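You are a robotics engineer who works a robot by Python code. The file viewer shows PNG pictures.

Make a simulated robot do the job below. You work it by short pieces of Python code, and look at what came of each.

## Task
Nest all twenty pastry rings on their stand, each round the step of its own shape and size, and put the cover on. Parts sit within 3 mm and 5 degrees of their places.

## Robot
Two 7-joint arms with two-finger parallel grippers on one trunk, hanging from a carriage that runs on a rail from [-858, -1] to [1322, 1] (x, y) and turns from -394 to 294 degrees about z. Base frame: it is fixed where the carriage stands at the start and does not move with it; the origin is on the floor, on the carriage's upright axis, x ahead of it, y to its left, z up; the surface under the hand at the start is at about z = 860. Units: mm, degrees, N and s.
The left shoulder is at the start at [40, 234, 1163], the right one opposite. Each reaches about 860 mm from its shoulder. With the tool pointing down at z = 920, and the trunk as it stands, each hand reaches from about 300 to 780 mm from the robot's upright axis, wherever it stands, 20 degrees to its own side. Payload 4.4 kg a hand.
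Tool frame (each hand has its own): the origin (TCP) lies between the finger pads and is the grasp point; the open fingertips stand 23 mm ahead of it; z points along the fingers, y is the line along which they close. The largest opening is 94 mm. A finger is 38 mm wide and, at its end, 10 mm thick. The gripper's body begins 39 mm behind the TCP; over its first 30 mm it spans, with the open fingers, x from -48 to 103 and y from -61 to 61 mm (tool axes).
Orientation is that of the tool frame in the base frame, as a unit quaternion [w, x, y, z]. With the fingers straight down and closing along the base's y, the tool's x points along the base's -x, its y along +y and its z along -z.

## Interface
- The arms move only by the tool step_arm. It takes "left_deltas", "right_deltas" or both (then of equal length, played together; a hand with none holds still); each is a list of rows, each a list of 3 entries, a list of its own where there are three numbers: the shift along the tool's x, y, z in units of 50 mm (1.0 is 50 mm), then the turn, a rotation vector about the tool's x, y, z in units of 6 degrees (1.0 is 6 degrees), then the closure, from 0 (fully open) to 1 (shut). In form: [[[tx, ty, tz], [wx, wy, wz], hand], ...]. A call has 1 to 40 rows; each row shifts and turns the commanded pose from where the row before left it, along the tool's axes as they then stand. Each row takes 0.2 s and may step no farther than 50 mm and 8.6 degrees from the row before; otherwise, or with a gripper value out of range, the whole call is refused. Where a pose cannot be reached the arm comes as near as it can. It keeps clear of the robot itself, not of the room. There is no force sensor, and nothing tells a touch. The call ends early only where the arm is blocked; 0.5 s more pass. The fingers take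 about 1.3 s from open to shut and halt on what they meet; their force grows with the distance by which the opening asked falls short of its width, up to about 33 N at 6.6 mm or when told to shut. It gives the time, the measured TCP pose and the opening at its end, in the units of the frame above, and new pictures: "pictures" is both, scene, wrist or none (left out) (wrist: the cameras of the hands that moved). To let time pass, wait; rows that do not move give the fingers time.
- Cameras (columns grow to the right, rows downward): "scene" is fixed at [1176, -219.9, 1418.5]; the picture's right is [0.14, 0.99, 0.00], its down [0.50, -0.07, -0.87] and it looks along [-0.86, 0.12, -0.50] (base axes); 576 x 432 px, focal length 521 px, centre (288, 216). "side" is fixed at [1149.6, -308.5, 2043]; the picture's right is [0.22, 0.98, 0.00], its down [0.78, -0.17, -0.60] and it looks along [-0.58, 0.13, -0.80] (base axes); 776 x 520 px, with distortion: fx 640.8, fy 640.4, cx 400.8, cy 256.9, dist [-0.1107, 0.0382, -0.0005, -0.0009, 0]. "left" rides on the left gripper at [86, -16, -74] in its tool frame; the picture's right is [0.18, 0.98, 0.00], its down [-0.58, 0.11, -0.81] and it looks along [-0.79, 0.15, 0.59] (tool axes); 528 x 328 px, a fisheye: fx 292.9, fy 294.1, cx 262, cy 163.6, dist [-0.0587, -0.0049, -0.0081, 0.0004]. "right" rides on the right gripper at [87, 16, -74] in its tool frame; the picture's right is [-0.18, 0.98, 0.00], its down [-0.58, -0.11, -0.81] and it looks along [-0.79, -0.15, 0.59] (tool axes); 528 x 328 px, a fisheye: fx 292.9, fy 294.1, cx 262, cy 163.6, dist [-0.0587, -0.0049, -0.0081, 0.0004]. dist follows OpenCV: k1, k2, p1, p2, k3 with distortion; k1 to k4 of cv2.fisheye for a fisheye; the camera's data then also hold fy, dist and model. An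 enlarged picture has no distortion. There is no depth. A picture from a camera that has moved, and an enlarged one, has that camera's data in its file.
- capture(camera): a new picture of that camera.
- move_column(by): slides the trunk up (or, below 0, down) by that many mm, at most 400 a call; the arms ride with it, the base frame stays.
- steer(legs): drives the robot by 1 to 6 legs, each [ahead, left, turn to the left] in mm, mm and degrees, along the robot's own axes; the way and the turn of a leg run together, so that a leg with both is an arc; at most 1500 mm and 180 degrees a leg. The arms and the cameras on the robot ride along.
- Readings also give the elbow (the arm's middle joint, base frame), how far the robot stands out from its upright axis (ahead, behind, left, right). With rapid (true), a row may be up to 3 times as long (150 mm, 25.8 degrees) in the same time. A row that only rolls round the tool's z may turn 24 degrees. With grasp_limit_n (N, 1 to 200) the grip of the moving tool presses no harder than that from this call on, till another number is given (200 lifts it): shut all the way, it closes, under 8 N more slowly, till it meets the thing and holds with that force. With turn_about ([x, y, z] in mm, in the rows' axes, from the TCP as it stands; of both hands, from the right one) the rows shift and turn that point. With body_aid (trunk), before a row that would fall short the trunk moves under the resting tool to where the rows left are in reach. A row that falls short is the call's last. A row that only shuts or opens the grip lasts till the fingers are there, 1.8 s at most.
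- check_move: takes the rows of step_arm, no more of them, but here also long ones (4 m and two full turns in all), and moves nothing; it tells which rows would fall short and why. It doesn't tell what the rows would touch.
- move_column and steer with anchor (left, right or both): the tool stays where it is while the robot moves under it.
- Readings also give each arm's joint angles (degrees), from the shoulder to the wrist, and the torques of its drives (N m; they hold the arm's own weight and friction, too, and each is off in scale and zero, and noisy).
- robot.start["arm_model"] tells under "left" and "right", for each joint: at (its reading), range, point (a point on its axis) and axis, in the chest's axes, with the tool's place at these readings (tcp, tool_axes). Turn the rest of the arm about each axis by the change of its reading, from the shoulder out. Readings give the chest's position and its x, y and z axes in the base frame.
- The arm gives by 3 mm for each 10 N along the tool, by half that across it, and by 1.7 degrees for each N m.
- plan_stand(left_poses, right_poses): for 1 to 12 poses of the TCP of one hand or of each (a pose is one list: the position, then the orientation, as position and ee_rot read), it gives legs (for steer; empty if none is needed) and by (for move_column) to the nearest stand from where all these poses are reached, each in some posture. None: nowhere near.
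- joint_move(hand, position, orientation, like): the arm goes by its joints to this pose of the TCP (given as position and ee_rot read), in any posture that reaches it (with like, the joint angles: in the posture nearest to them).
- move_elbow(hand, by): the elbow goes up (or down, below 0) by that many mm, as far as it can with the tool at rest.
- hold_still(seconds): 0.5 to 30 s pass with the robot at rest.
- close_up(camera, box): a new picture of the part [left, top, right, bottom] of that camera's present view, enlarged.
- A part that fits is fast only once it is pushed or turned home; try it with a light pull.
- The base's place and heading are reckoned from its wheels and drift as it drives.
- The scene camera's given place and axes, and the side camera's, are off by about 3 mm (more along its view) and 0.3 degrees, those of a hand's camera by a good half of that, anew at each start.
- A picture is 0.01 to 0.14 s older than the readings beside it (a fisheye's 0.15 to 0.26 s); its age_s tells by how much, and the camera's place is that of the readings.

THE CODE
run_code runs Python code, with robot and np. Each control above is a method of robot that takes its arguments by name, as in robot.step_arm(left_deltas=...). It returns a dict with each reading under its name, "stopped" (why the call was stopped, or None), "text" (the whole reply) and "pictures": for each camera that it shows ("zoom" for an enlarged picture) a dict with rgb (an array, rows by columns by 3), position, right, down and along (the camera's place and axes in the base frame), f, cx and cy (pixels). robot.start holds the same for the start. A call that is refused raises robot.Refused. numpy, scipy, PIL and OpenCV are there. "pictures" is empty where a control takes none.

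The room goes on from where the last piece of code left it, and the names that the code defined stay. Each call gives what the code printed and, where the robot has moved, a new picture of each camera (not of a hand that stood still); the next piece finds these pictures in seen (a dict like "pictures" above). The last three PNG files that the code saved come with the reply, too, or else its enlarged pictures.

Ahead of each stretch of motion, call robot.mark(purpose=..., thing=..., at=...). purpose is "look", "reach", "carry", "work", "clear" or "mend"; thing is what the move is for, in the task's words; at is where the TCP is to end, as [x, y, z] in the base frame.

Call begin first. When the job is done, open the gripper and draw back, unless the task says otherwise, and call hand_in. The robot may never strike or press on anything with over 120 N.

Request:
begin()

```text
The code runs in /workdir/runs/start0.
time: 0.0
left_position: [449.0, -7.8, 1106.1]
left_ee_rot: [-0.001, 0.0, 1.0, 0.001]
left_gripper_width: 94.0
left_joint angles: [82.8, 12.2, -64.2, 102.9, 88.2, -115.2, 88.7]
left_joint torques: [21.89, -1.5, 10.29, -0.2, 0.02, -0.41, -0.13]
left_elbow: [412.4, 285.5, 1129.3]
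right_position: [468.0, -359.7, 1105.5]
right_ee_rot: [0.0, -0.001, 1.0, 0.0]
right_gripper_width: 94.0
right_joint angles: [74.9, 61.0, -52.6, 109.3, 90.9, -115.2, 46.1]
right_joint torques: [15.19, 4.37, 8.42, 0.14, 0.12, -0.14, 0.01]
right_elbow: [239.8, -550.7, 1129.9]
trunk travel left (down, up): [-300.0, 470.0]
robot x, y, heading: [0.6, 0.9, 0.1]
stands out: [523.0, 94.0, 353.0, 631.0]
chest position: [-0.7, -0.4, 1163.8]
chest axes: [[1.0, 0.0, 0.0], [0.0, 1.0, 0.0], [0.0, 0.0, 1.0]]
at 0 s; pictures: scene, right, left, side
```

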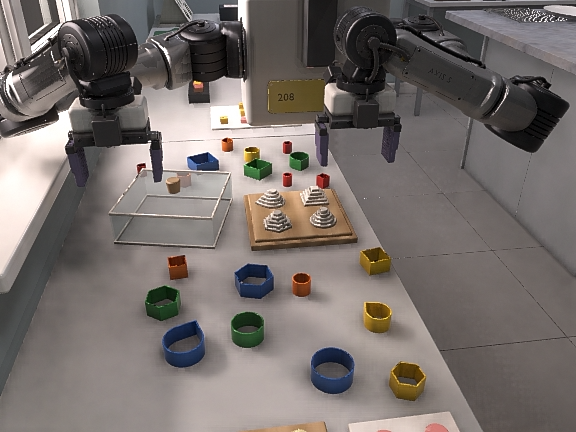

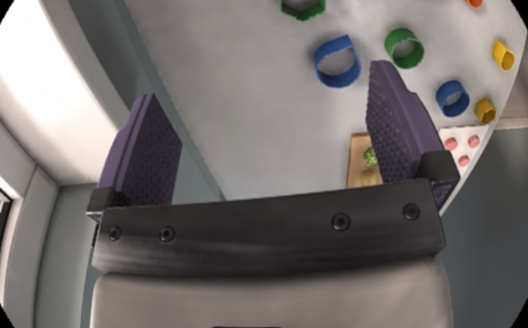

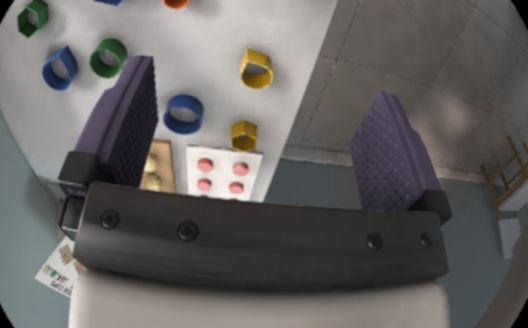

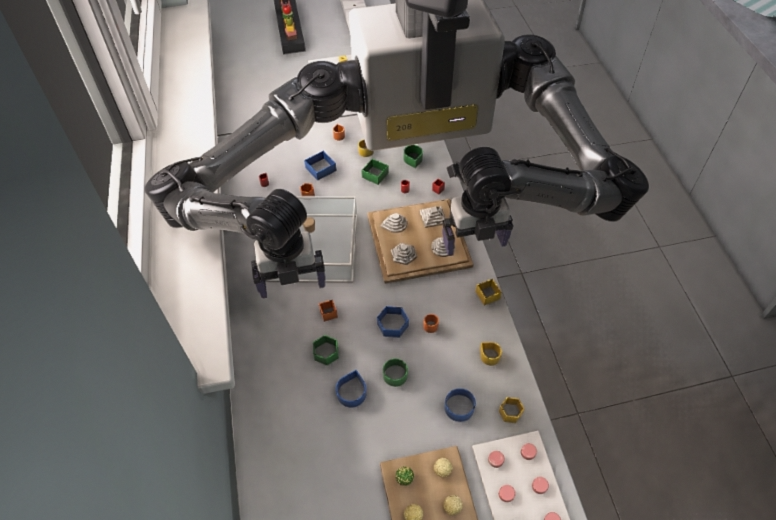

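```python
import numpy as np, cv2
from PIL import Image
print(robot.start.keys())
for k,v in robot.start['pictures'].items():
    print(k,{a:(b if a!='rgb' else b.shape) for a,b in v.items()})
print(robot.start['arm_model'])
print([m for m in dir(robot) if not m.startswith('_')])
r=robot.close_up(camera='scene',box=[230,165,370,270])
z=r['pictures']['zoom']
print({a:(b if a!='rgb' else b.shape) for a,b in z.items()})
print(r['text'])
Image.fromarray(z['rgb']).save('a.png')
r=robot.close_up(camera='side',box=[355,185,490,290])
Image.fromarray(r['pictures']['zoom']['rgb']).save('b.png')
print({a:(b if a!='rgb' else b.shape) for a,b in r['pictures']['zoom'].items()})
```

```text
dict_keys(['stopped', 'text', 'time', 'left_position', 'left_ee_rot', 'left_gripper_width', 'left_joint angles', 'left_joint torques', 'left_elbow', 'right_position', 'right_ee_rot', 'right_gripper_width', 'right_joint angles', 'right_joint torques', 'right_elbow', 'trunk travel left (down, up)', 'robot x, y, heading', 'stands out', 'chest position', 'chest axes', 'pictures', 'arm_model'])
scene {'position': array([1176. , -219.9, 1418.5]), 'right': array([0.137 , 0.9906, 0.    ]), 'down': array([ 0.4959, -0.0686, -0.8657]), 'along': array([-0.8575,  0.1186, -0.5006]), 'f': 521.0, 'cx': 288.0, 'cy': 216.0, 'age_s': 0.029, 'rgb': (432, 576, 3)}
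right {'position': array([ 381.9, -342.8, 1181.2]), 'right': array([1.823e-01, 9.832e-01, 1.000e-04]), 'down': array([ 0.5804, -0.1077,  0.8072]), 'along': array([ 0.7937, -0.1471, -0.5903]), 'f': 292.9, 'cx': 262.0, 'cy': 163.6, 'fy': 294.1, 'dist': array([-0.0587, -0.0049, -0.0081,  0.0004]), 'model': 'fisheye', 'age_s': 0.167, 'rgb': (328, 528, 3)}
left {'position': array([ 360.4,  -24.6, 1178.7]), 'right': array([-1.840e-01,  9.829e-01, -1.000e-04]), 'down': array([0.5815, 0.109 , 0.8061]), 'along': array([ 0.7924,  0.1483, -0.5916]), 'f': 292.9, 'cx': 262.0, 'cy': 163.6, 'fy': 294.1, 'dist': array([-0.0587, -0.0049, -0.0081,  0.0004]), 'model': 'fisheye', 'age_s': 0.232, 'rgb': (328, 528, 3)}
side {'position': array([1149.6, -308.5, 2043. ]), 'right': array([0.2168, 0.9762, 0.    ]), 'down': array([ 0.7817, -0.1736, -0.599 ]), 'along': array([-0.5847,  0.1299, -0.8008]), 'f': 640.8, 'cx': 400.8, 'cy': 256.9, 'fy': 640.4, 'dist': array([-0.1107,  0.0382, -0.0005, -0.0009,  0.    ]), 'model': 'radial', 'age_s': 0.04, 'rgb': (520, 776, 3)}
{'left': {'at': [82.83, 12.18, -64.19, 102.89, 88.23, -115.17, 88.71], 'range': [[-66.0, 170.0], [-23.0, 147.0], [-147.0, 147.0], [2.0, 144.0], [-164.0, 164.0], [-115.0, 115.0], [-172.0, 172.0]], 'point': [[40.0, 161.4, 0.0], [40.0, 234.3, 0.0], [149.0, 258.1, -13.7], [410.8, 285.9, -32.9], [444.2, 191.9, 10.5], [448.7, -8.4, 104.6], [448.7, -8.4, 49.6]], 'axis': [[0.0, -1.0, 0.0], [0.1248, 0.0, 0.9922], [-0.9698, -0.211, 0.122], [-0.0212, -0.4256, -0.9047], [-0.0204, 0.9049, -0.4252], [-0.9997, -0.0225, -0.0001], [-0.0001, -0.0001, 1.0]], 'slides': [False, False, False, False, False, False, False], 'tcp': [448.7, -8.4, -57.4], 'tool_axes': [[-1.0, -0.0001, -0.0001], [-0.0001, 1.0, 0.0001], [0.0001, 0.0001, -1.0]]}, 'right': {'at': [74.94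, 60.95, -52.61, 109.27, 90.89, -115.17, 46.07], 'range': [[-66.0, 170.0], [-23.0, 147.0], [-147.0, 147.0], [2.0, 144.0], [-164.0, 164.0], [-115.0, 115.0], [-172.0, 172.0]], 'point': [[40.0, -161.4, 0.0], [40.0, -234.4, 0.0], [92.7, -332.6, -14.2], [241.5, -549.7, -34.5], [329.2, -503.5, 10.2], [468.1, -359.1, 104.3], [468.1, -359.1, 49.3]], 'axis': [[0.0, -1.0, 0.0], [-0.2598, 0.0, -0.9657], [0.4689, -0.8742, -0.1261], [-0.3063, -0.2949, 0.9051], [0.6273, 0.6527, 0.4249], [0.7207, -0.6932, 0.0008], [0.0003, -0.0008, -1.0]], 'slides': [False, False, False, False, False, False, False], 'tcp': [468.1, -359.2, -57.7], 'tool_axes': [[-1.0, -0.0007, -0.0003], [-0.0007, 1.0, -0.0008], [0.0003, -0.0008, -1.0]]}}
['Refused', 'start']
{'position': array([1176. , -219.9, 1418.5]), 'right': array([0.137 , 0.9906, 0.    ]), 'down': array([ 0.4959, -0.0686, -0.8657]), 'along': array([-0.8575,  0.1186, -0.5006]), 'f': 2143.6, 'cx': 238.6, 'cy': 209.8, 'age_s': 0.029, 'rgb': (432, 576, 3)}
4.11 times; it has an f, cx and cy of its own
{'position': array([1149.6, -308.5, 2043. ]), 'right': array([0.2168, 0.9762, 0.    ]), 'down': array([ 0.7817, -0.1736, -0.599 ]), 'along': array([-0.5847,  0.1299, -0.8008]), 'f': 3158.7, 'cx': 280.1, 'cy': 355.8, 'age_s': 0.04, 'rgb': (519, 776, 3)}
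at 0 s; pictures: a.png, b.png
```

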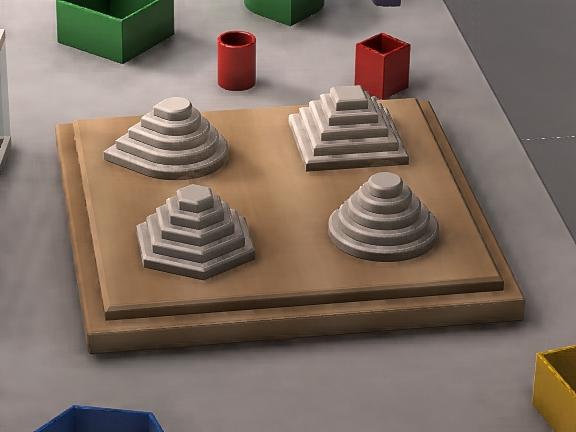

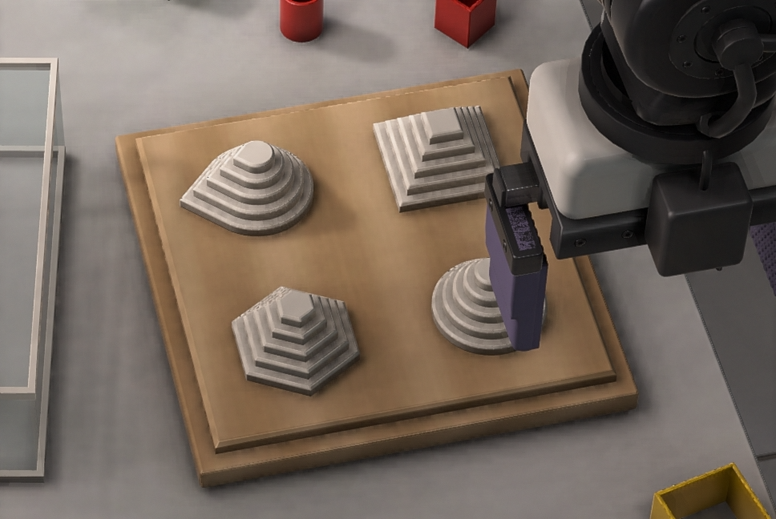

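```python
import pickle
Z={}
def zoom(cam,box,name=None):
    r=robot.close_up(camera=cam,box=box)
    z=r['pictures']['zoom']
    if name:
        Z[name]=z
        Image.fromarray(z['rgb']).save(name+'.png')
    return z
S0=robot.start['pictures']
zoom('scene',[125,125,345,205],'sc_far')
zoom('side',[250,115,460,215],'sd_far')
zoom('scene',[100,155,250,265],'sc_cover')
```

```text
at 0 s; pictures: sc_far.png, sd_far.png, sc_cover.png
```

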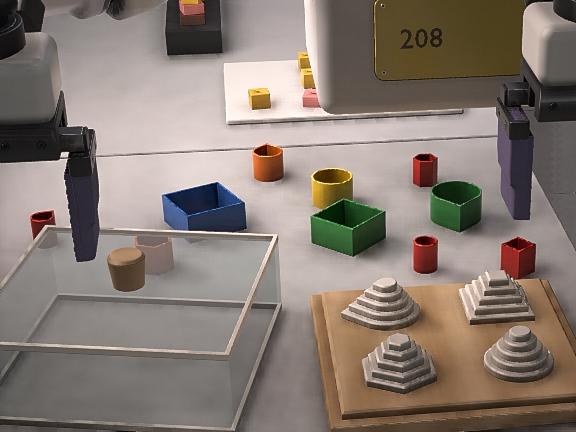

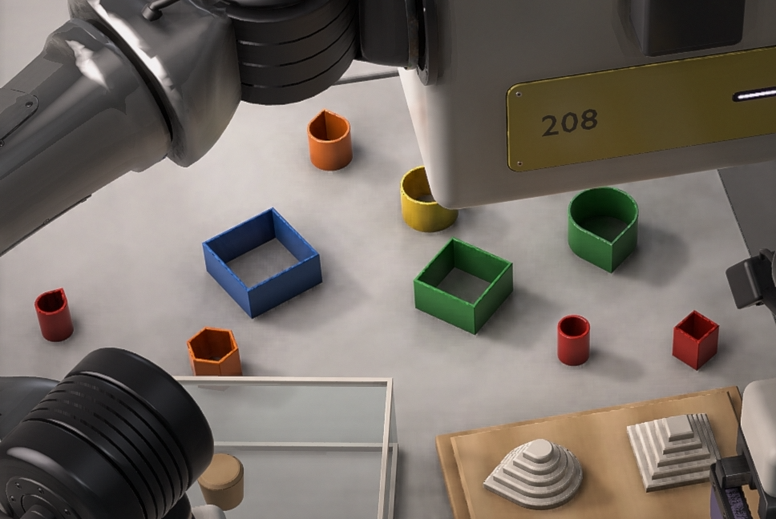

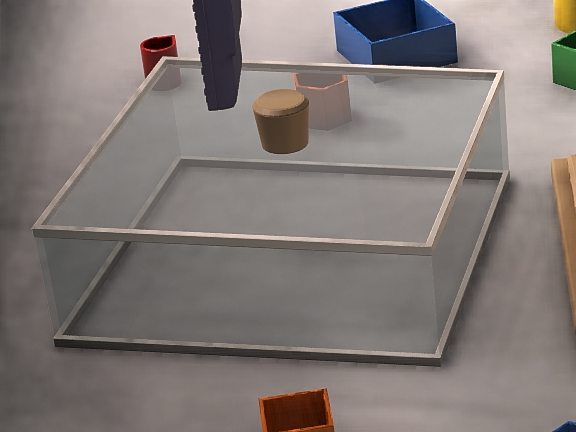

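```python
zoom('scene',[135,240,325,380],'sc_nearL')
zoom('scene',[280,235,440,410],'sc_nearR')
zoom('side',[300,270,540,430],'sd_near')
```

```text
at 0 s; pictures: sc_nearL.png, sc_nearR.png, sd_near.png
```

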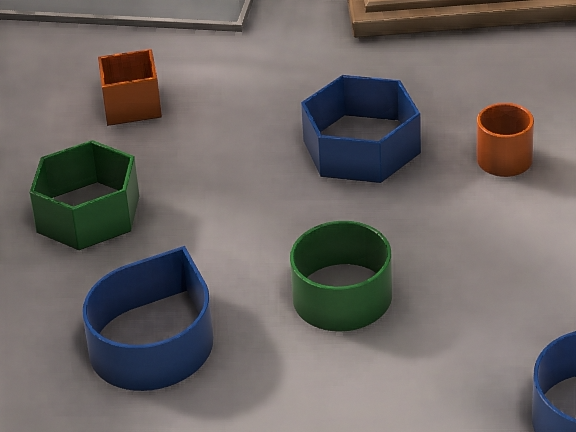

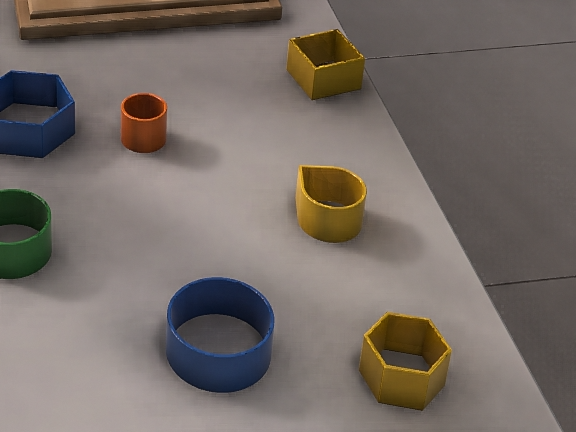

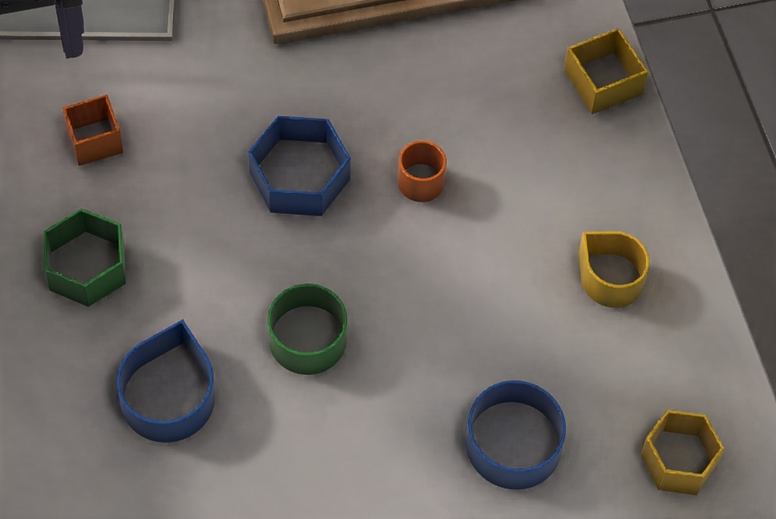

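```python
def ray(c,u,v):
    d=c['along']+c['right']*(u-c['cx'])/c['f']+c['down']*(v-c['cy'])/c['f']
    return d/np.linalg.norm(d)
def onz(c,u,v,z):
    d=ray(c,u,v); return c['position']+d*(z-c['position'][2])/d[2]
def tri(obs):
    A=np.zeros((3,3));b=np.zeros(3)
    for c,u,v in obs:
        d=ray(c,u,v);M=np.eye(3)-np.outer(d,d);A+=M;b+=M@c['position']
    p=np.linalg.solve(A,b)
    return p,[np.linalg.norm(np.cross(p-c['position'],ray(c,u,v))) for c,u,v in obs]
np.set_printoptions(precision=2,suppress=True,linewidth=160)
zoom('scene',[230,165,370,270],'sc_stand'); zoom('side',[355,185,490,290],'sd_stand')
a,b=Z['sc_stand'],Z['sd_stand']
for n,p,q in [('base FL bot',(88,354),(202,489)),('base FL top',(86,335),(198,474)),('base FR top',(524,301),(637,393)),('base BL top',(55,125),(116,137)),('plate FL top',(105,306),(216,443)),('hex top',(194,192),(296,303)),('drop top',(173,104),(255,153)),('sq top',(349,92),(444,122))]:
    print(n,tri([(a,*p),(b,*q)]))
a,b=Z['sc_nearL'],Z['sd_near']
print('drop tip',tri([(a,185,247),(b,183,320)]))
print('hex top corner',tri([(a,343,75),(b,279,116)]),'bot',tri([(a,381,182),(b,321,215)]), 'top',tri([(a,381,142),(b,321,193)]))
print('osq',tri([(a,152,50),(b,107,96)]),tri([(a,160,117),(b,123,153)]))
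a,b=Z['sc_far'],Z['sd_far']
print('gsq',tri([(a,351,227),(b,474,305)]),tri([(a,351,253),(b,474,334)]))
sc=S0['scene']
px={'R_round':(287,179),'R_sq':(323,181),'R_hex':(287,147),'R_drop':(141,168),'O_round':(301,284),'O_sq':(177,267),'O_hex':(184,179),'O_drop':(227,145),'Y_round':(251,154),'Y_sq':(375,261),'Y_hex':(407,381),'Y_drop':(377,317),'G_round':(248,329),'G_sq':(257,169),'G_hex':(163,303),'G_drop':(299,160),'B_round':(332,370),'B_sq':(203,162),'B_hex':(254,281),'B_drop':(184,346)}
for k,p in px.items(): print(k,onz(sc,*p,875))
```

```text
base FL bot (array([ 361.1 , -172.83,  872.99]), [np.float64(3.740939357384165), np.float64(3.7409393573841743)])
base FL top (array([ 358.54, -173.6 ,  881.64]), [np.float64(3.375175336975269), np.float64(3.37517533697518)])
base FR top (array([356.15,  31.28, 880.05]), [np.float64(3.0153819688165884), np.float64(3.015381968816537)])
base BL top (array([ 159.81, -173.91,  886.09]), [np.float64(4.356760497186276), np.float64(4.35676049718634)])
plate FL top (array([ 350.4 , -163.74,  891.29]), [np.float64(3.5875965538220074), np.float64(3.5875965538219687)])
hex top (array([ 303.23, -116.78,  920.86]), [np.float64(3.6483493900904156), np.float64(3.648349390090353)])
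drop top (array([ 213.83, -116.48,  921.92]), [np.float64(3.9294931762864915), np.float64(3.929493176286514)])
sq top (array([214.74, -26.08, 922.72]), [np.float64(3.9123614344941786), np.float64(3.912361434494252)])
drop tip (array([ 565.22, -271.59,  893.49]), [np.float64(2.973937833039505), np.float64(2.9739378330397277)])
hex top corner (array([ 433.09, -183.7 ,  895.84]), [np.float64(3.2178066411408355), np.float64(3.2178066411408195)]) bot (array([ 495.92, -168.82,  866.78]), [np.float64(2.86434929844228), np.float64(2.8643492984422503)]) top (array([ 494.65, -168.25,  893.09]), [np.float64(2.6112939796668666), np.float64(2.6112939796669075)])
osq (array([ 394.12, -292.44,  897.17]), [np.float64(3.2838260791168334), np.float64(3.2838260791169334)]) (array([ 423.87, -289.04,  870.56]), [np.float64(3.7998176571975377), np.float64(3.799817657197564)])
gsq (array([  65.92, -129.94,  903.23]), [np.float64(4.939914840662618), np.float64(4.939914840662601)]) (array([  69.57, -131.15,  879.22]), [np.float64(4.723640001306901), np.float64(4.7236400013069435)])
R_round [ 70.76 -69.43 875.  ]
R_sq [ 93.03  13.2  875.  ]
R_hex [-124.4   -42.77  875.  ]
R_drop [ -40.35 -419.53  875.  ]
O_round [ 476.81 -100.88  875.  ]
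O_sq [ 397.77 -311.98  875.  ]
O_hex [  37.23 -311.82  875.  ]
O_drop [-160.81 -202.9   875.  ]
Y_round [ -90.19 -142.78  875.  ]
Y_sq [428.07  42.79 875.  ]
Y_hex [706.58   6.78 875.  ]
Y_drop [575.96   3.32 875.  ]
G_round [ 575.57 -198.05  875.  ]
G_sq [   4.9 -135.2  875. ]
G_hex [ 495.69 -329.86  875.  ]
G_drop [-34.77 -24.01 875.  ]
B_round [673.55 -89.15 875.  ]
B_sq [ -55.85 -267.39  875.  ]
B_hex [ 457.5  -179.36  875.  ]
B_drop [ 598.75 -292.9   875.  ]
at 0 s; pictures: sc_stand.png, sd_stand.png
```

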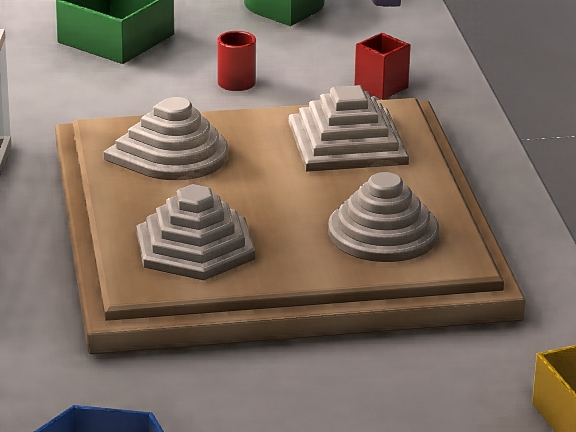

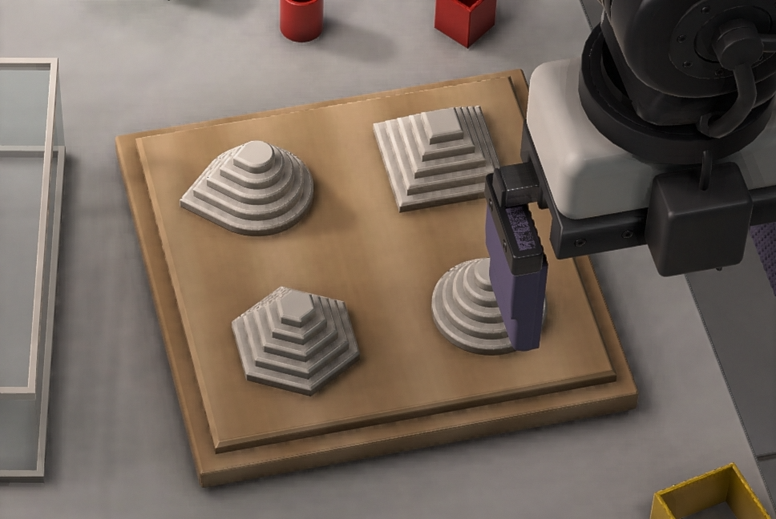

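```python
def proj_raw(c,P):
    P=np.atleast_2d(P)-c['position']
    x=P@c['right'];y=P@c['down'];z=P@c['along']
    m=c.get('model')
    if m=='fisheye':
        r=np.hypot(x,y);th=np.arctan2(r,z);k=c['dist']
        td=th*(1+k[0]*th**2+k[1]*th**4+k[2]*th**6+k[3]*th**8)
        return np.c_[c['cx']+c['f']*td*x/r,c['cy']+c['fy']*td*y/r]
    x=x/z;y=y/z
    if m=='radial':
        k1,k2,p1,p2,k3=c['dist'];r2=x*x+y*y;s=1+k1*r2+k2*r2**2+k3*r2**3
        x,y=x*s+2*p1*x*y+p2*(r2+2*x*x),y*s+p1*(r2+2*y*y)+2*p2*x*y
    return np.c_[c['cx']+c['f']*x,c['cy']+c.get('fy',c['f'])*y]
P0={k:onz(sc,*p,877) for k,p in px.items()}
def zoom_at(cam,c,P,mag=6,name=None):
    H,W=c['rgb'].shape[:2]
    u,v=proj_raw(c,P)[0]
    if not(0<u<W and 0<v<H): return None
    w,h=W/mag,H/mag
    l=np.clip(u-w/2,0,W-w);t=np.clip(v-h/2,0,H-h)
    return zoom(cam,[int(round(l)),int(round(t)),int(round(l+w)),int(round(t+h))],name)
ZR={}
for k,P in P0.items():
    for cam in ['scene','side']:
        ZR[k,cam]=zoom_at(cam,S0[cam],P)
for k in ['B_drop','G_round','B_round','Y_drop','Y_hex','G_hex']:
    for cam in ['left','right']:
        ZR[k,cam]=zoom_at(cam,S0[cam],P0[k],mag=4)
def sheet(ims,cols,w=None):
    w=w or 384
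    ims=[cv2.resize(i,(w,int(w*i.shape[0]/i.shape[1])),interpolation=cv2.INTER_AREA) for i in ims]
    h=max(i.shape[0] for i in ims);rows=(len(ims)+cols-1)//cols
    o=np.zeros((rows*h,cols*w,3),np.uint8)
    for n,i in enumerate(ims): o[n//cols*h:n//cols*h+i.shape[0],n%cols*w:n%cols*w+w]=i
    return o
def save(im,n): Image.fromarray(im).save(n+'.png')
def crop(z,P,s=110):
    u,v=proj_raw(z,P)[0];return cv2.getRectSubPix(z['rgb'],(2*s,2*s),(float(u),float(v)))
save(sheet([crop(ZR[k,'scene'],P0[k],150) for k in P0],4,300),'a')
save(sheet([crop(ZR[k,'side'],P0[k],150) for k in P0],4,300),'b')
hs=[(k,z) for k,z in ZR.items() if k[1] in('left','right') and z]
save(sheet([z['rgb'] for k,z in hs],3,450),'c')
for k,z in hs: print(k,{a:(b if a!='rgb' else b.shape) for a,b in z.items()})
```

```text
('B_drop', 'left') {'position': array([ 360.4,  -24.6, 1178.7]), 'right': array([-0.18,  0.98, -0.  ]), 'down': array([0.58, 0.11, 0.81]), 'along': array([ 0.79,  0.15, -0.59]), 'f': 418.5, 'cx': 732.1, 'cy': 481.4, 'age_s': 0.232, 'rgb': (528, 528, 3)}
('B_drop', 'right') {'position': array([ 381.9, -342.8, 1181.2]), 'right': array([0.18, 0.98, 0.  ]), 'down': array([ 0.58, -0.11,  0.81]), 'along': array([ 0.79, -0.15, -0.59]), 'f': 948.8, 'cx': -13.2, 'cy': 634.7, 'age_s': 0.167, 'rgb': (528, 528, 3)}
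('G_round', 'left') {'position': array([ 360.4,  -24.6, 1178.7]), 'right': array([-0.18,  0.98, -0.  ]), 'down': array([0.58, 0.11, 0.81]), 'along': array([ 0.79,  0.15, -0.59]), 'f': 592.6, 'cx': 722.6, 'cy': 558.6, 'age_s': 0.232, 'rgb': (528, 528, 3)}
('G_round', 'right') {'position': array([ 381.9, -342.8, 1181.2]), 'right': array([0.18, 0.98, 0.  ]), 'down': array([ 0.58, -0.11,  0.81]), 'along': array([ 0.79, -0.15, -0.59]), 'f': 638.1, 'cx': -170.3, 'cy': 616.3, 'age_s': 0.167, 'rgb': (528, 528, 3)}
('B_round', 'left') {'position': array([ 360.4,  -24.6, 1178.7]), 'right': array([-0.18,  0.98, -0.  ]), 'down': array([0.58, 0.11, 0.81]), 'along': array([ 0.79,  0.15, -0.59]), 'f': 988.4, 'cx': 581.7, 'cy': 441.1, 'age_s': 0.232, 'rgb': (528, 528, 3)}
('B_round', 'right') {'position': array([ 381.9, -342.8, 1181.2]), 'right': array([0.18, 0.98, 0.  ]), 'down': array([ 0.58, -0.11,  0.81]), 'along': array([ 0.79, -0.15, -0.59]), 'f': 505.9, 'cx': -229.6, 'cy': 442.0, 'age_s': 0.167, 'rgb': (528, 528, 3)}
('Y_drop', 'left') {'position': array([ 360.4,  -24.6, 1178.7]), 'right': array([-0.18,  0.98, -0.  ]), 'down': array([0.58, 0.11, 0.81]), 'along': array([ 0.79,  0.15, -0.59]), 'f': 1048.9, 'cx': 309.8, 'cy': 617.1, 'age_s': 0.232, 'rgb': (528, 528, 3)}
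('Y_drop', 'right') {'position': array([ 381.9, -342.8, 1181.2]), 'right': array([0.18, 0.98, 0.  ]), 'down': array([ 0.58, -0.11,  0.81]), 'along': array([ 0.79, -0.15, -0.59]), 'f': 279.8, 'cx': -72.3, 'cy': 599.9, 'age_s': 0.167, 'rgb': (528, 528, 3)}
('Y_hex', 'left') {'position': array([ 360.4,  -24.6, 1178.7]), 'right': array([-0.18,  0.98, -0.  ]), 'down': array([0.58, 0.11, 0.81]), 'along': array([ 0.79,  0.15, -0.59]), 'f': 1117.3, 'cx': 355.0, 'cy': 359.2, 'age_s': 0.232, 'rgb': (528, 528, 3)}
('Y_hex', 'right') {'position': array([ 381.9, -342.8, 1181.2]), 'right': array([0.18, 0.98, 0.  ]), 'down': array([ 0.58, -0.11,  0.81]), 'along': array([ 0.79, -0.15, -0.59]), 'f': 466.8, 'cx': -233.7, 'cy': 407.3, 'age_s': 0.167, 'rgb': (528, 528, 3)}
('G_hex', 'left') {'position': array([ 360.4,  -24.6, 1178.7]), 'right': array([-0.18,  0.98, -0.  ]), 'down': array([0.58, 0.11, 0.81]), 'along': array([ 0.79,  0.15, -0.59]), 'f': 288.2, 'cx': 617.9, 'cy': 617.9, 'age_s': 0.232, 'rgb': (528, 528, 3)}
at 0 s; pictures: a.png, b.png, c.png
```

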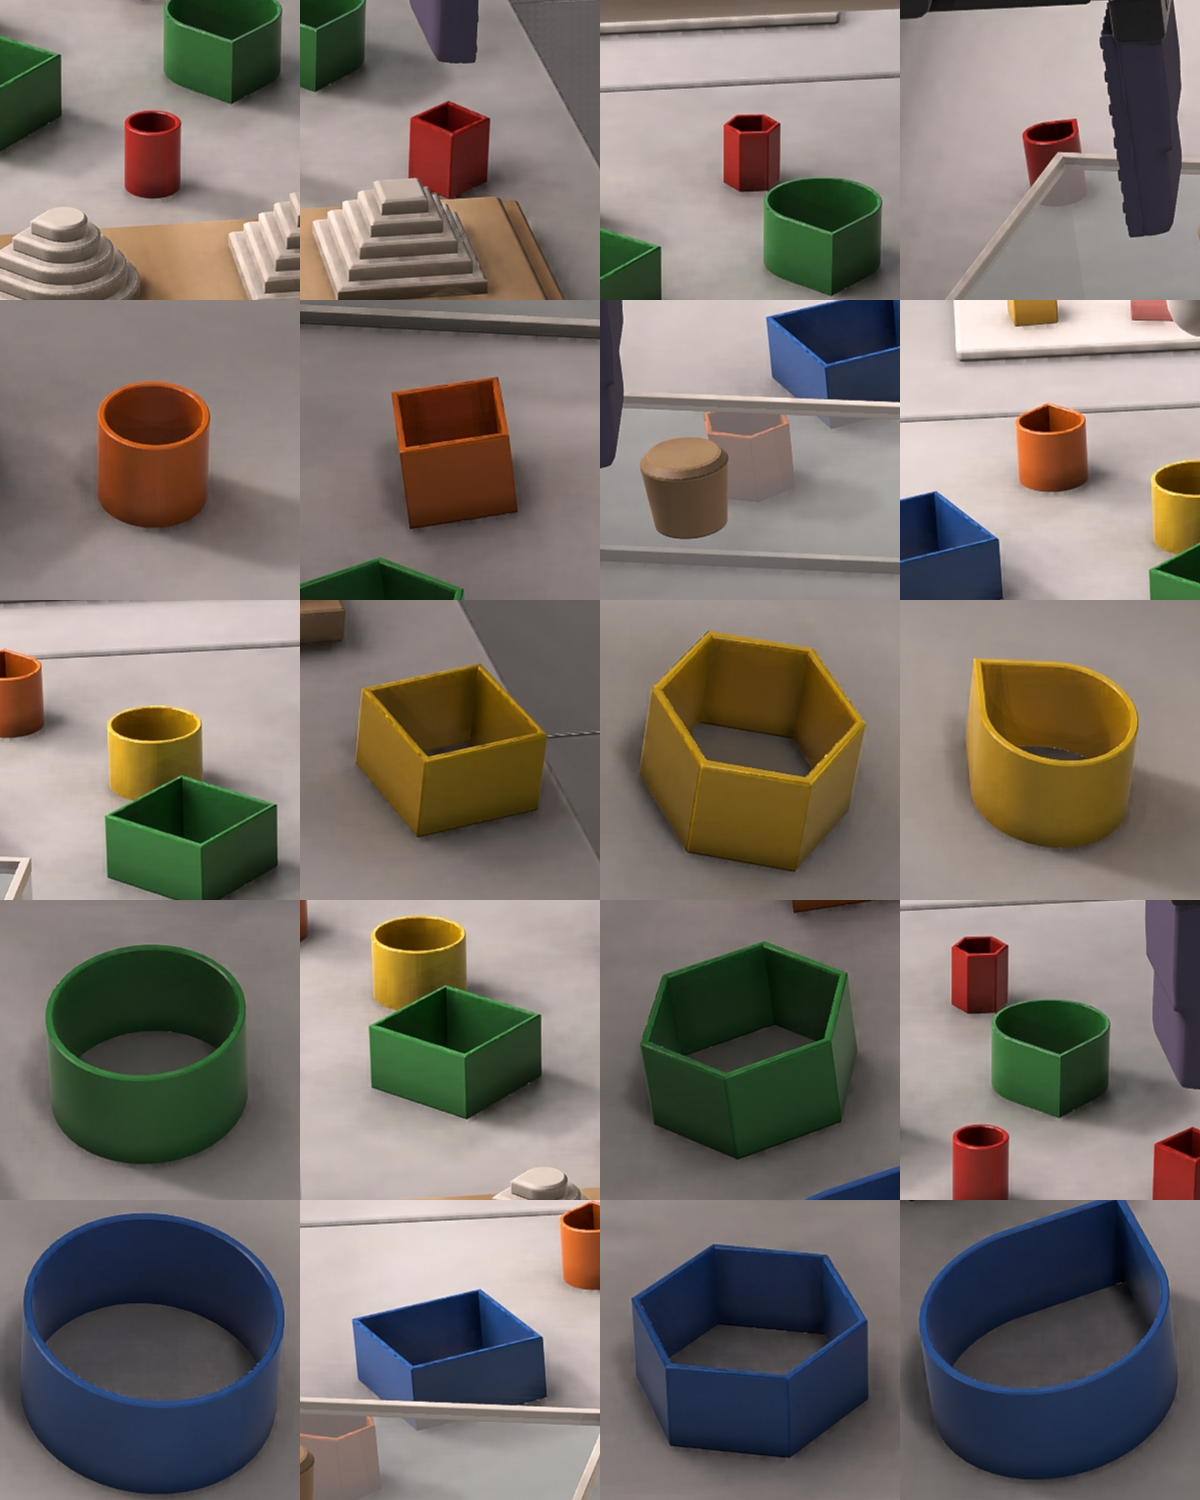

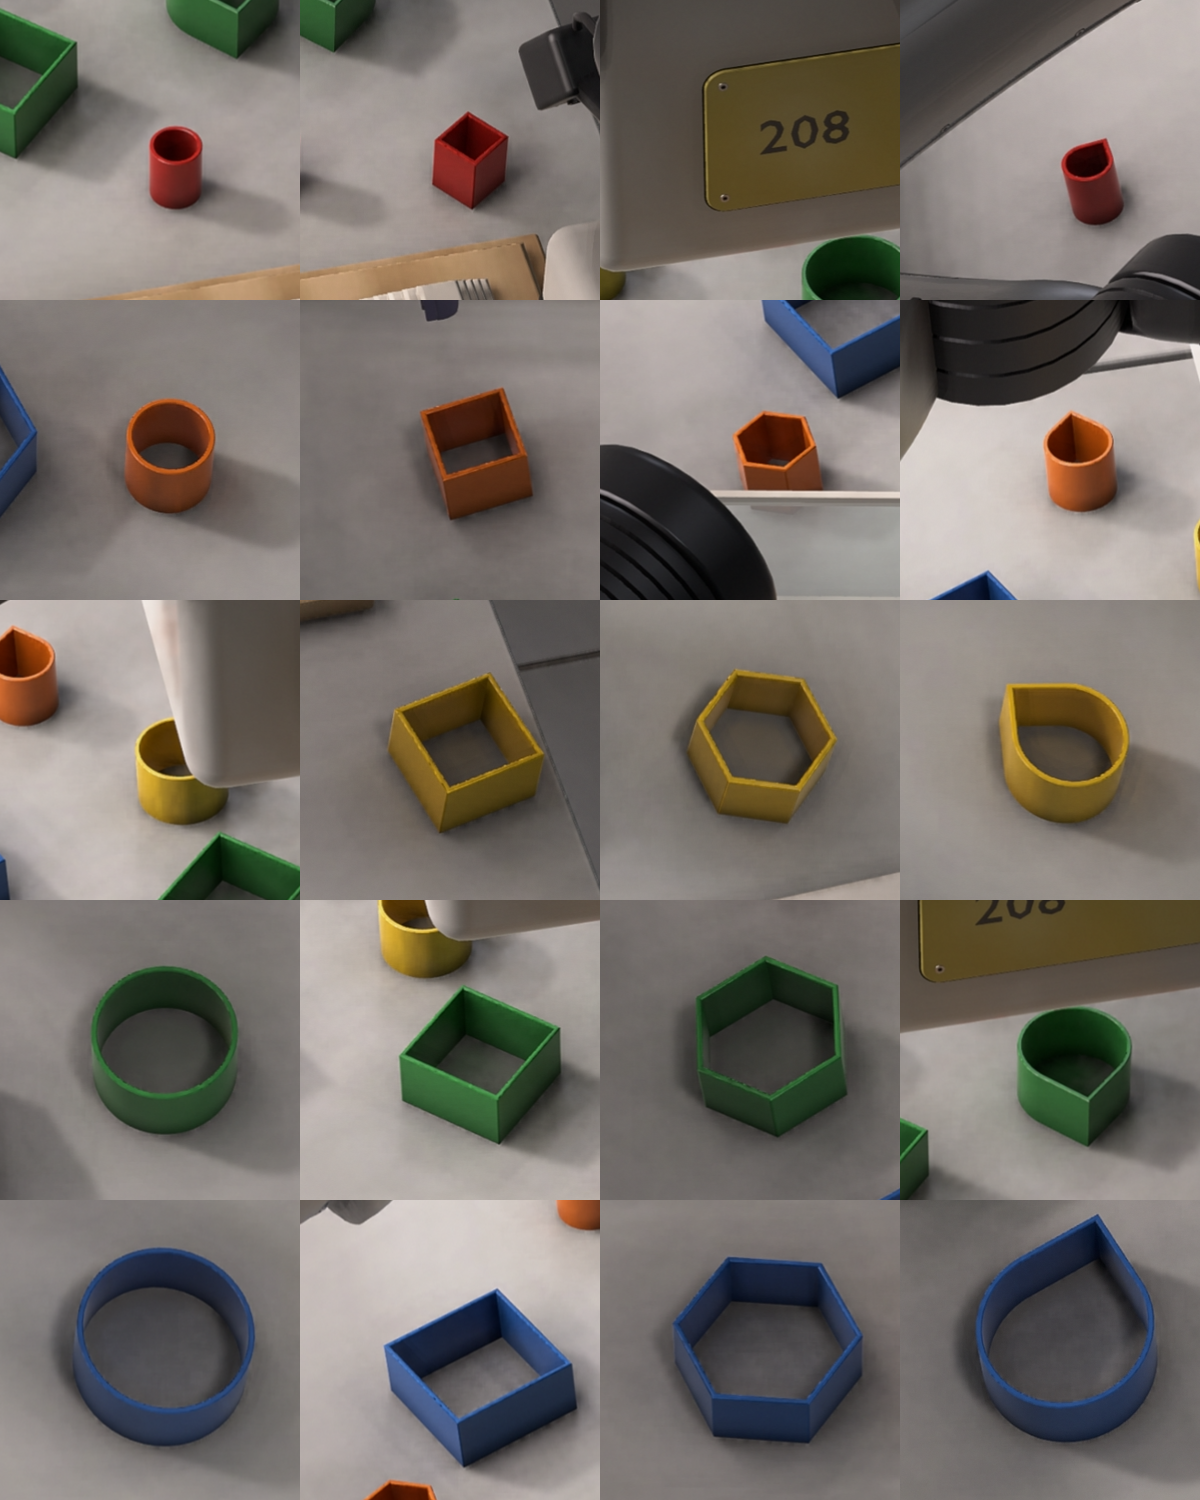

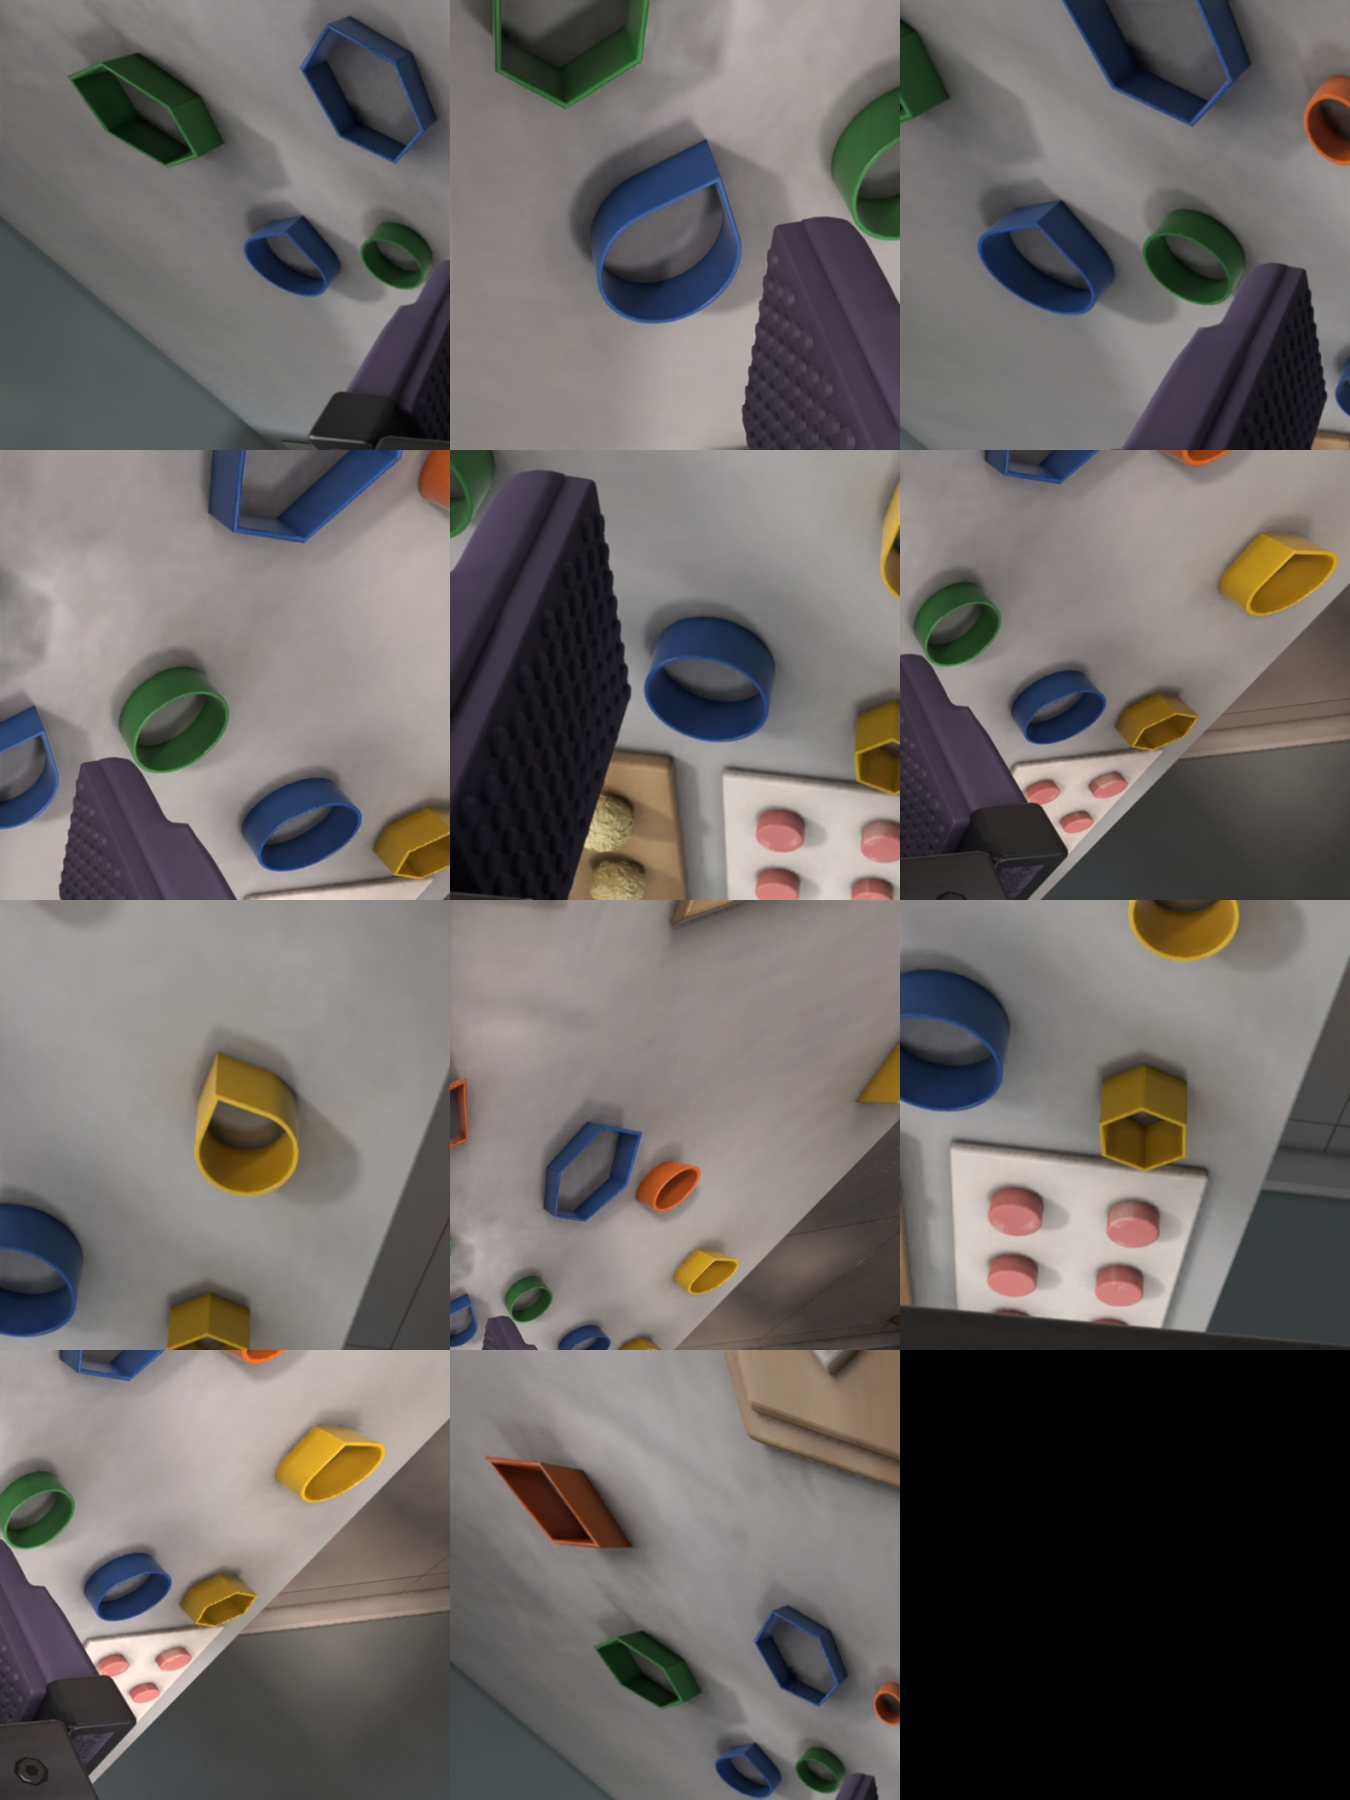

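```python
src=r'''
import numpy as np, cv2
from scipy.spatial.transform import Rotation as Ro
from scipy.optimize import least_squares
from scipy.ndimage import map_coordinates, gaussian_filter
def Rz(a):
    a=np.radians(a);c,s=np.cos(a),np.sin(a);return np.array([[c,-s,0],[s,c,0],[0,0,1.]])
def T_(R=np.eye(3),t=(0,0,0)):
    T=np.eye(4);T[:3,:3]=R;T[:3,3]=t;return T
def dT(p):
    return T_(Ro.from_rotvec(np.radians(p[3:6])).as_matrix(),p[:3])
def camT(c):
    R=np.c_[c['right'],c['down'],c['along']];U,_,V=np.linalg.svd(R)
    return T_(U@V,c['position'])
def ap(T,P): return P@T[:3,:3].T+T[:3,3]
def inv(T): return T_(T[:3,:3].T,-T[:3,:3].T@T[:3,3])
def pj(c,Pc):
    return np.c_[c['cx']+c['f']*Pc[:,0]/Pc[:,2],c['cy']+c['f']*Pc[:,1]/Pc[:,2]]
TIP=45.
def outline(shape,n=72):
    # unit outline (inradius 1): points, outward normals. Faces of sq/hex have normals at 0; drop tip on +x
    if shape=='round':
        a=np.arange(n)*2*np.pi/n;p=np.c_[np.cos(a),np.sin(a)];return p,p.copy()
    if shape in('sq','hex'):
        m=4 if shape=='sq' else 6;k=n//m;P=[];N=[]
        for i in range(m):
            a=2*np.pi*i/m;nn=np.array([np.cos(a),np.sin(a)]);t=np.array([-nn[1],nn[0]])
            for s in np.linspace(-.85,.85,k)*np.tan(np.pi/m): P.append(nn+s*t);N.append(nn)
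        return np.array(P),np.array(N)
    A=np.radians(TIP);k=n//5;P=[];N=[]
    nn=np.array([np.cos(A),np.sin(A)]);t=np.array([-nn[1],nn[0]])
    for s in np.linspace(-.85,-.05,k)*np.tan(A): P.append(nn+s*t);N.append(nn)
    for a in np.linspace(A,2*np.pi-A,n-2*k): P.append([np.cos(a),np.sin(a)]);N.append(P[-1])
    nn=np.array([np.cos(A),-np.sin(A)]);t=np.array([-nn[1],nn[0]])
    for s in np.linspace(.05,.85,k)*np.tan(A): P.append(nn+s*t);N.append(nn)
    return np.array(P),np.array(N)
def gauge(shape,p):
    x,y=p[...,0],p[...,1]
    if shape=='round': return np.hypot(x,y)
    if shape=='sq': return np.maximum(abs(x),abs(y))
    if shape=='hex': return np.max([abs(x*np.cos(a)+y*np.sin(a)) for a in np.radians([0,60,120])],0)
    A=np.radians(TIP)
    return np.where(np.arctan2(abs(y),x)<A,x*np.cos(A)+abs(y)*np.sin(A),np.hypot(x,y))
def corners(shape):
    if shape=='round': return outline('round',720)[0]
    if shape=='sq': return np.array([[1,1],[-1,1],[-1,-1],[1,-1.]])
    if shape=='hex': a=np.radians(30+60*np.arange(6));return np.c_[np.cos(a),np.sin(a)]/np.cos(np.pi/6)
    A=np.radians(TIP);a=np.linspace(A,2*np.pi-A,540)
    return np.r_[[[1/np.cos(A),0]],np.c_[np.cos(a),np.sin(a)]]
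def ring_samples(shape,ro,ri,h,C,n=72):
    # rows: ux,uy, inner flag, height fraction, tangent(3), outward(empty side) direction(3)
    p,N=outline(shape,n);o=[]
    for q,nn in zip(p,N):
        t=[-nn[1],nn[0],0]
        f=nn@(C[:2]-q*ro)
        if f>0: o.append([*q,0,0,*t,*nn,-1])
        else: o.append([*q,0,1,*t,*nn,1])
        f=nn@(C[:2]-q*ri)
        z0=h if f>0 else 0;z1=h-z0
        e=q*ri+(C[:2]-q*ri)*(z1-z0)/(C[2]-z0)
        if gauge(shape,e)<ri-1.0: o.append([*q,1,z0/h,*t,*(-nn),1 if z0 else -1])
    cs=corners(shape);d=cs*ro-C[:2]
    if gauge(shape,C[:2])>ro*1.3:
        an=np.arctan2(-C[0]*d[:,1]+C[1]*d[:,0],-(d@C[:2]))
        for i in(an.argmin(),an.argmax()):
            if shape in('sq','hex') or (shape=='drop' and i==0): continue
            for s in np.linspace(.15,.85,6): o.append([*cs[i],0,s,0,0,1,*cs[i],0])
    return np.array(o,float)
def ring_pts(s,ro,ri,h):
    r=np.where(s[:,2]>0,ri,ro);return np.c_[s[:,0]*r,s[:,1]*r,s[:,3]*h]
HUE={'R':358,'O':21,'Y':45,'G':125,'B':218}
def member(rgb,col):
    hsv=cv2.cvtColor(cv2.GaussianBlur(rgb,(0,0),.8).astype(np.float32)/255,cv2.COLOR_RGB2HSV)
    dh=abs((hsv[...,0]-HUE[col]+180)%360-180);w={'R':13,'O':13,'Y':13,'G':40,'B':22}[col]
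    s0={'R':.5,'O':.6,'Y':.6,'G':.3,'B':.35}[col]
    return ((dh<w)&(hsv[...,1]>s0)).astype(np.float32)
def prep(c):
    if 'fl' not in c: c['fl']=cv2.GaussianBlur(c['rgb'].astype(np.float32),(0,0),.8)
    return c['fl']
def samp(im,xy):
    return cv2.remap(im,xy[...,0].astype(np.float32),xy[...,1].astype(np.float32),cv2.INTER_LINEAR,borderMode=cv2.BORDER_REPLICATE)
def normals(c,Tco,P,t,out):
    a=pj(c,ap(Tco,P));b=pj(c,ap(Tco,P+.01*t))-a;e=pj(c,ap(Tco,P+.01*out))-a
    n=np.c_[b[:,1],-b[:,0]];n/=np.linalg.norm(n,axis=1)[:,None]+1e-12
    n*=np.sign((n*e).sum(1))[:,None];return a,n
def search(c,a,n,L,col=None,sig=None):
    im=prep(c);H,W=im.shape[:2];st=.5;s=np.arange(-L-4,L+4.01,st)
    xy=a[:,None]+s[None,:,None]*n[:,None];pr=samp(im,xy)
    g=np.zeros(pr.shape[:2]);g[:,1:-1]=np.linalg.norm(pr[:,2:]-pr[:,:-2],axis=2)
    sc=g.copy()
    if col:
        if 'm'+col not in c: c['m'+col]=member(c['rgb'],col)
        m=samp(c['m'+col],xy);d=np.zeros_like(m);k=6
        d[:,k:-k]=m[:,:-2*k]-m[:,2*k:];sc=g*(d>.6)
    sc=sc*np.exp(-.5*(s/(sig or L))**2);sc[:,:8]=0;sc[:,-8:]=0
    i=sc.argmax(1);r=np.arange(len(a));ok=sc[r,i]>(3 if col else 1.5)
    i=np.clip(i,3,len(s)-4)
    for _ in range(2): i=np.clip(i+np.argmax(np.c_[g[r,i-1],g[r,i],g[r,i+1]],1)-1,3,len(s)-4)
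    den=g[r,i-2]-2*g[r,i]+g[r,i+2];off=np.clip(np.where(den<-1e-6,(g[r,i-2]-g[r,i+2])/np.minimum(den,-1e-6),0),-1,1)
    q=a+(s[i]+off*st)[:,None]*n
    ok&=(q[:,0]>4)&(q[:,0]<W-5)&(q[:,1]>4)&(q[:,1]<H-5)
    return q,ok
def ring_match(c,Tco,name,ro,ri,h,L):
    col,shape=name.split('_');C=inv(Tco)[:3,3]
    s=ring_samples(shape,ro,ri,h,C);P=ring_pts(s,ro,ri,h)
    a,n=normals(c,Tco,P,s[:,4:7],s[:,7:10]);q,ok=search(c,a,n,L,col)
    return s[ok],q[ok],n[ok],len(s)
def draw_ring(im,c,Tco,shape,ro,ri,h,colr=(0,255,255),k=1):
    cs=corners(shape)
    for r,z in((ro,0),(ro,h),(ri,h)):
        u=(pj(c,ap(Tco,np.c_[cs*r,np.full(len(cs),z)]))+.5)*k-.5
        cv2.polylines(im,[np.round(u*16).astype(np.int32)],True,colr,1,cv2.LINE_AA,4)
'''
open('vis.py','w').write(src);exec(src)
R0={'R':10.5,'O':15.5,'Y':20.5,'G':25.5,'B':30.5}
def fit_one(c,Tc,name,x0,z=865,h=28,w=1.8,Ls=(25,12,6,3),fixr=False):
    x=np.array(x0,float)
    for L in Ls:
        s,q,n,N=ring_match(c,inv(Tc)@T_(Rz(x[2]),(x[0],x[1],z)),name,x[3],x[3]-w,h,L)
        if len(s)<10: return x,1e9,0
        def res(x):
            return np.r_[((pj(c,ap(inv(Tc)@T_(Rz(x[2]),(x[0],x[1],z)),ring_pts(s,x[3],x[3]-w,h)))-q)*n).sum(1),(x[2]-x0[2])*1e-3,(x[3]-x0[3])*(10 if fixr else .3)]
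        o=least_squares(res,x,loss='soft_l1',f_scale=1);x=o.x
    r=res(x)[:-2];return x,np.median(abs(r)),(abs(r)<1).sum()/N
F1={}
for k in P0:
    col,shape=k.split('_')
    for cam in('scene','side'):
        c=ZR[k,cam];m=member(c['rgb'],col)
        nl,lab,st,ce=cv2.connectedComponentsWithStats(m.astype(np.uint8))
        u=proj_raw(c,P0[k])[0];good=[i for i in range(1,nl) if st[i,4]>300]
        if not good: print(k,cam,'none');continue
        i=min(good,key=lambda i:np.linalg.norm(ce[i]-u))
        p=onz(c,st[i,0]+st[i,2]/2,st[i,1]+st[i,3]/2,879)
        yaws={'round':[0],'sq':range(0,90,15),'hex':range(0,60,15),'drop':range(0,360,20)}[shape]
        best=max((fit_one(c,camT(c),k,[p[0],p[1],y,R0[col]]) for y in yaws),key=lambda t:t[2])
        F1[k,cam]=best;print(k,cam,best[0],'%.2f %.2f'%best[1:])
```

```text
R_round scene [ 83.05 -70.02 -25.99  11.36] 0.32 0.95
R_round side [ 89.11 -62.09 -12.44  11.2 ] 0.26 1.00
R_sq scene [101.02  11.21  36.57  10.59] 0.19 0.82
R_sq side [106.72  18.5   36.12  10.55] 0.05 1.00
R_hex scene [-110.87  -43.41   -5.24   10.67] 0.18 0.99
R_hex side none
R_drop scene [ -17.06 -414.48  144.     10.98] 0.09 0.61
R_drop side [  -9.28 -402.47  141.26   10.63] 0.29 1.00
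O_round scene [ 484.02 -101.21   26.77   15.62] 0.22 0.98
O_round side [484.57 -95.47 158.47 -87.87] 1000000000.00 0.00
O_sq scene [ 404.85 -309.9     7.52   15.53] 0.42 1.00
O_sq side [ 405.67 -302.19    6.93   15.35] 0.41 0.90
O_hex scene [-148.88 -203.      7.71   12.69] 0.44 0.33
O_hex side [  50.17 -293.78   29.21    9.45] 0.86 0.35
O_drop scene [-149.89 -201.8   185.37   14.92] 0.60 0.75
O_drop side [-139.14 -191.58  180.38   14.3 ] 0.50 0.74
Y_round scene [ -74.62 -141.17  -89.65   20.66] 0.56 0.42
Y_round side [ -66.31 -131.74   58.33   36.33] 1000000000.00 0.00
Y_sq scene [433.27  40.8   12.16  19.84] 0.19 0.85
Y_sq side [434.54  46.3   11.63  19.96] 0.43 0.95
Y_hex scene [709.93   5.38  38.98  19.93] 0.60 0.64
Y_hex side [708.66   9.39 -21.2   20.  ] 0.38 0.88
Y_drop scene [581.83   2.18 214.24  19.98] 0.44 0.84
Y_drop side [581.62   6.95 213.29  19.98] 0.44 0.95
G_round scene [ 580.81 -198.86   47.53   36.33] 1000000000.00 0.00
G_round side [ 582.12 -193.89  -39.29   33.24] 1000000000.00 0.00
G_sq scene [  15.44 -133.01   45.87   24.38] 0.39 0.89
G_sq side [  22.52 -124.45   45.94   24.43] 0.48 0.81
G_hex scene [ 500.   -328.69   23.19   24.74] 0.58 0.74
G_hex side [ 499.54 -321.82   23.18   24.54] 0.49 0.89
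G_drop scene [-22.43 -25.72 356.99  24.49] 0.29 0.85
G_drop side [-13.87 -17.36 356.68  23.92] 0.44 0.57
B_round scene [677.34 -89.87 -43.86  40.38] 1000000000.00 0.00
B_round side [677.   -86.3   37.39  35.38] 1000000000.00 0.00
B_sq scene [ -38.15 -267.23   25.02   29.15] 0.08 0.62
B_sq side [ -29.51 -256.45   24.77   29.16] 0.64 0.80
B_hex scene [ 462.22 -179.53   43.64   29.32] 0.69 0.69
B_hex side [ 462.59 -173.44  -17.     29.16] 0.48 0.88
B_drop scene [ 601.81 -292.26  174.54   39.56] 0.34 0.54
B_drop side [ 600.54 -286.54  154.65   29.21] 0.32 0.78
at 0 s; pictures: none, as the robot has not moved
```

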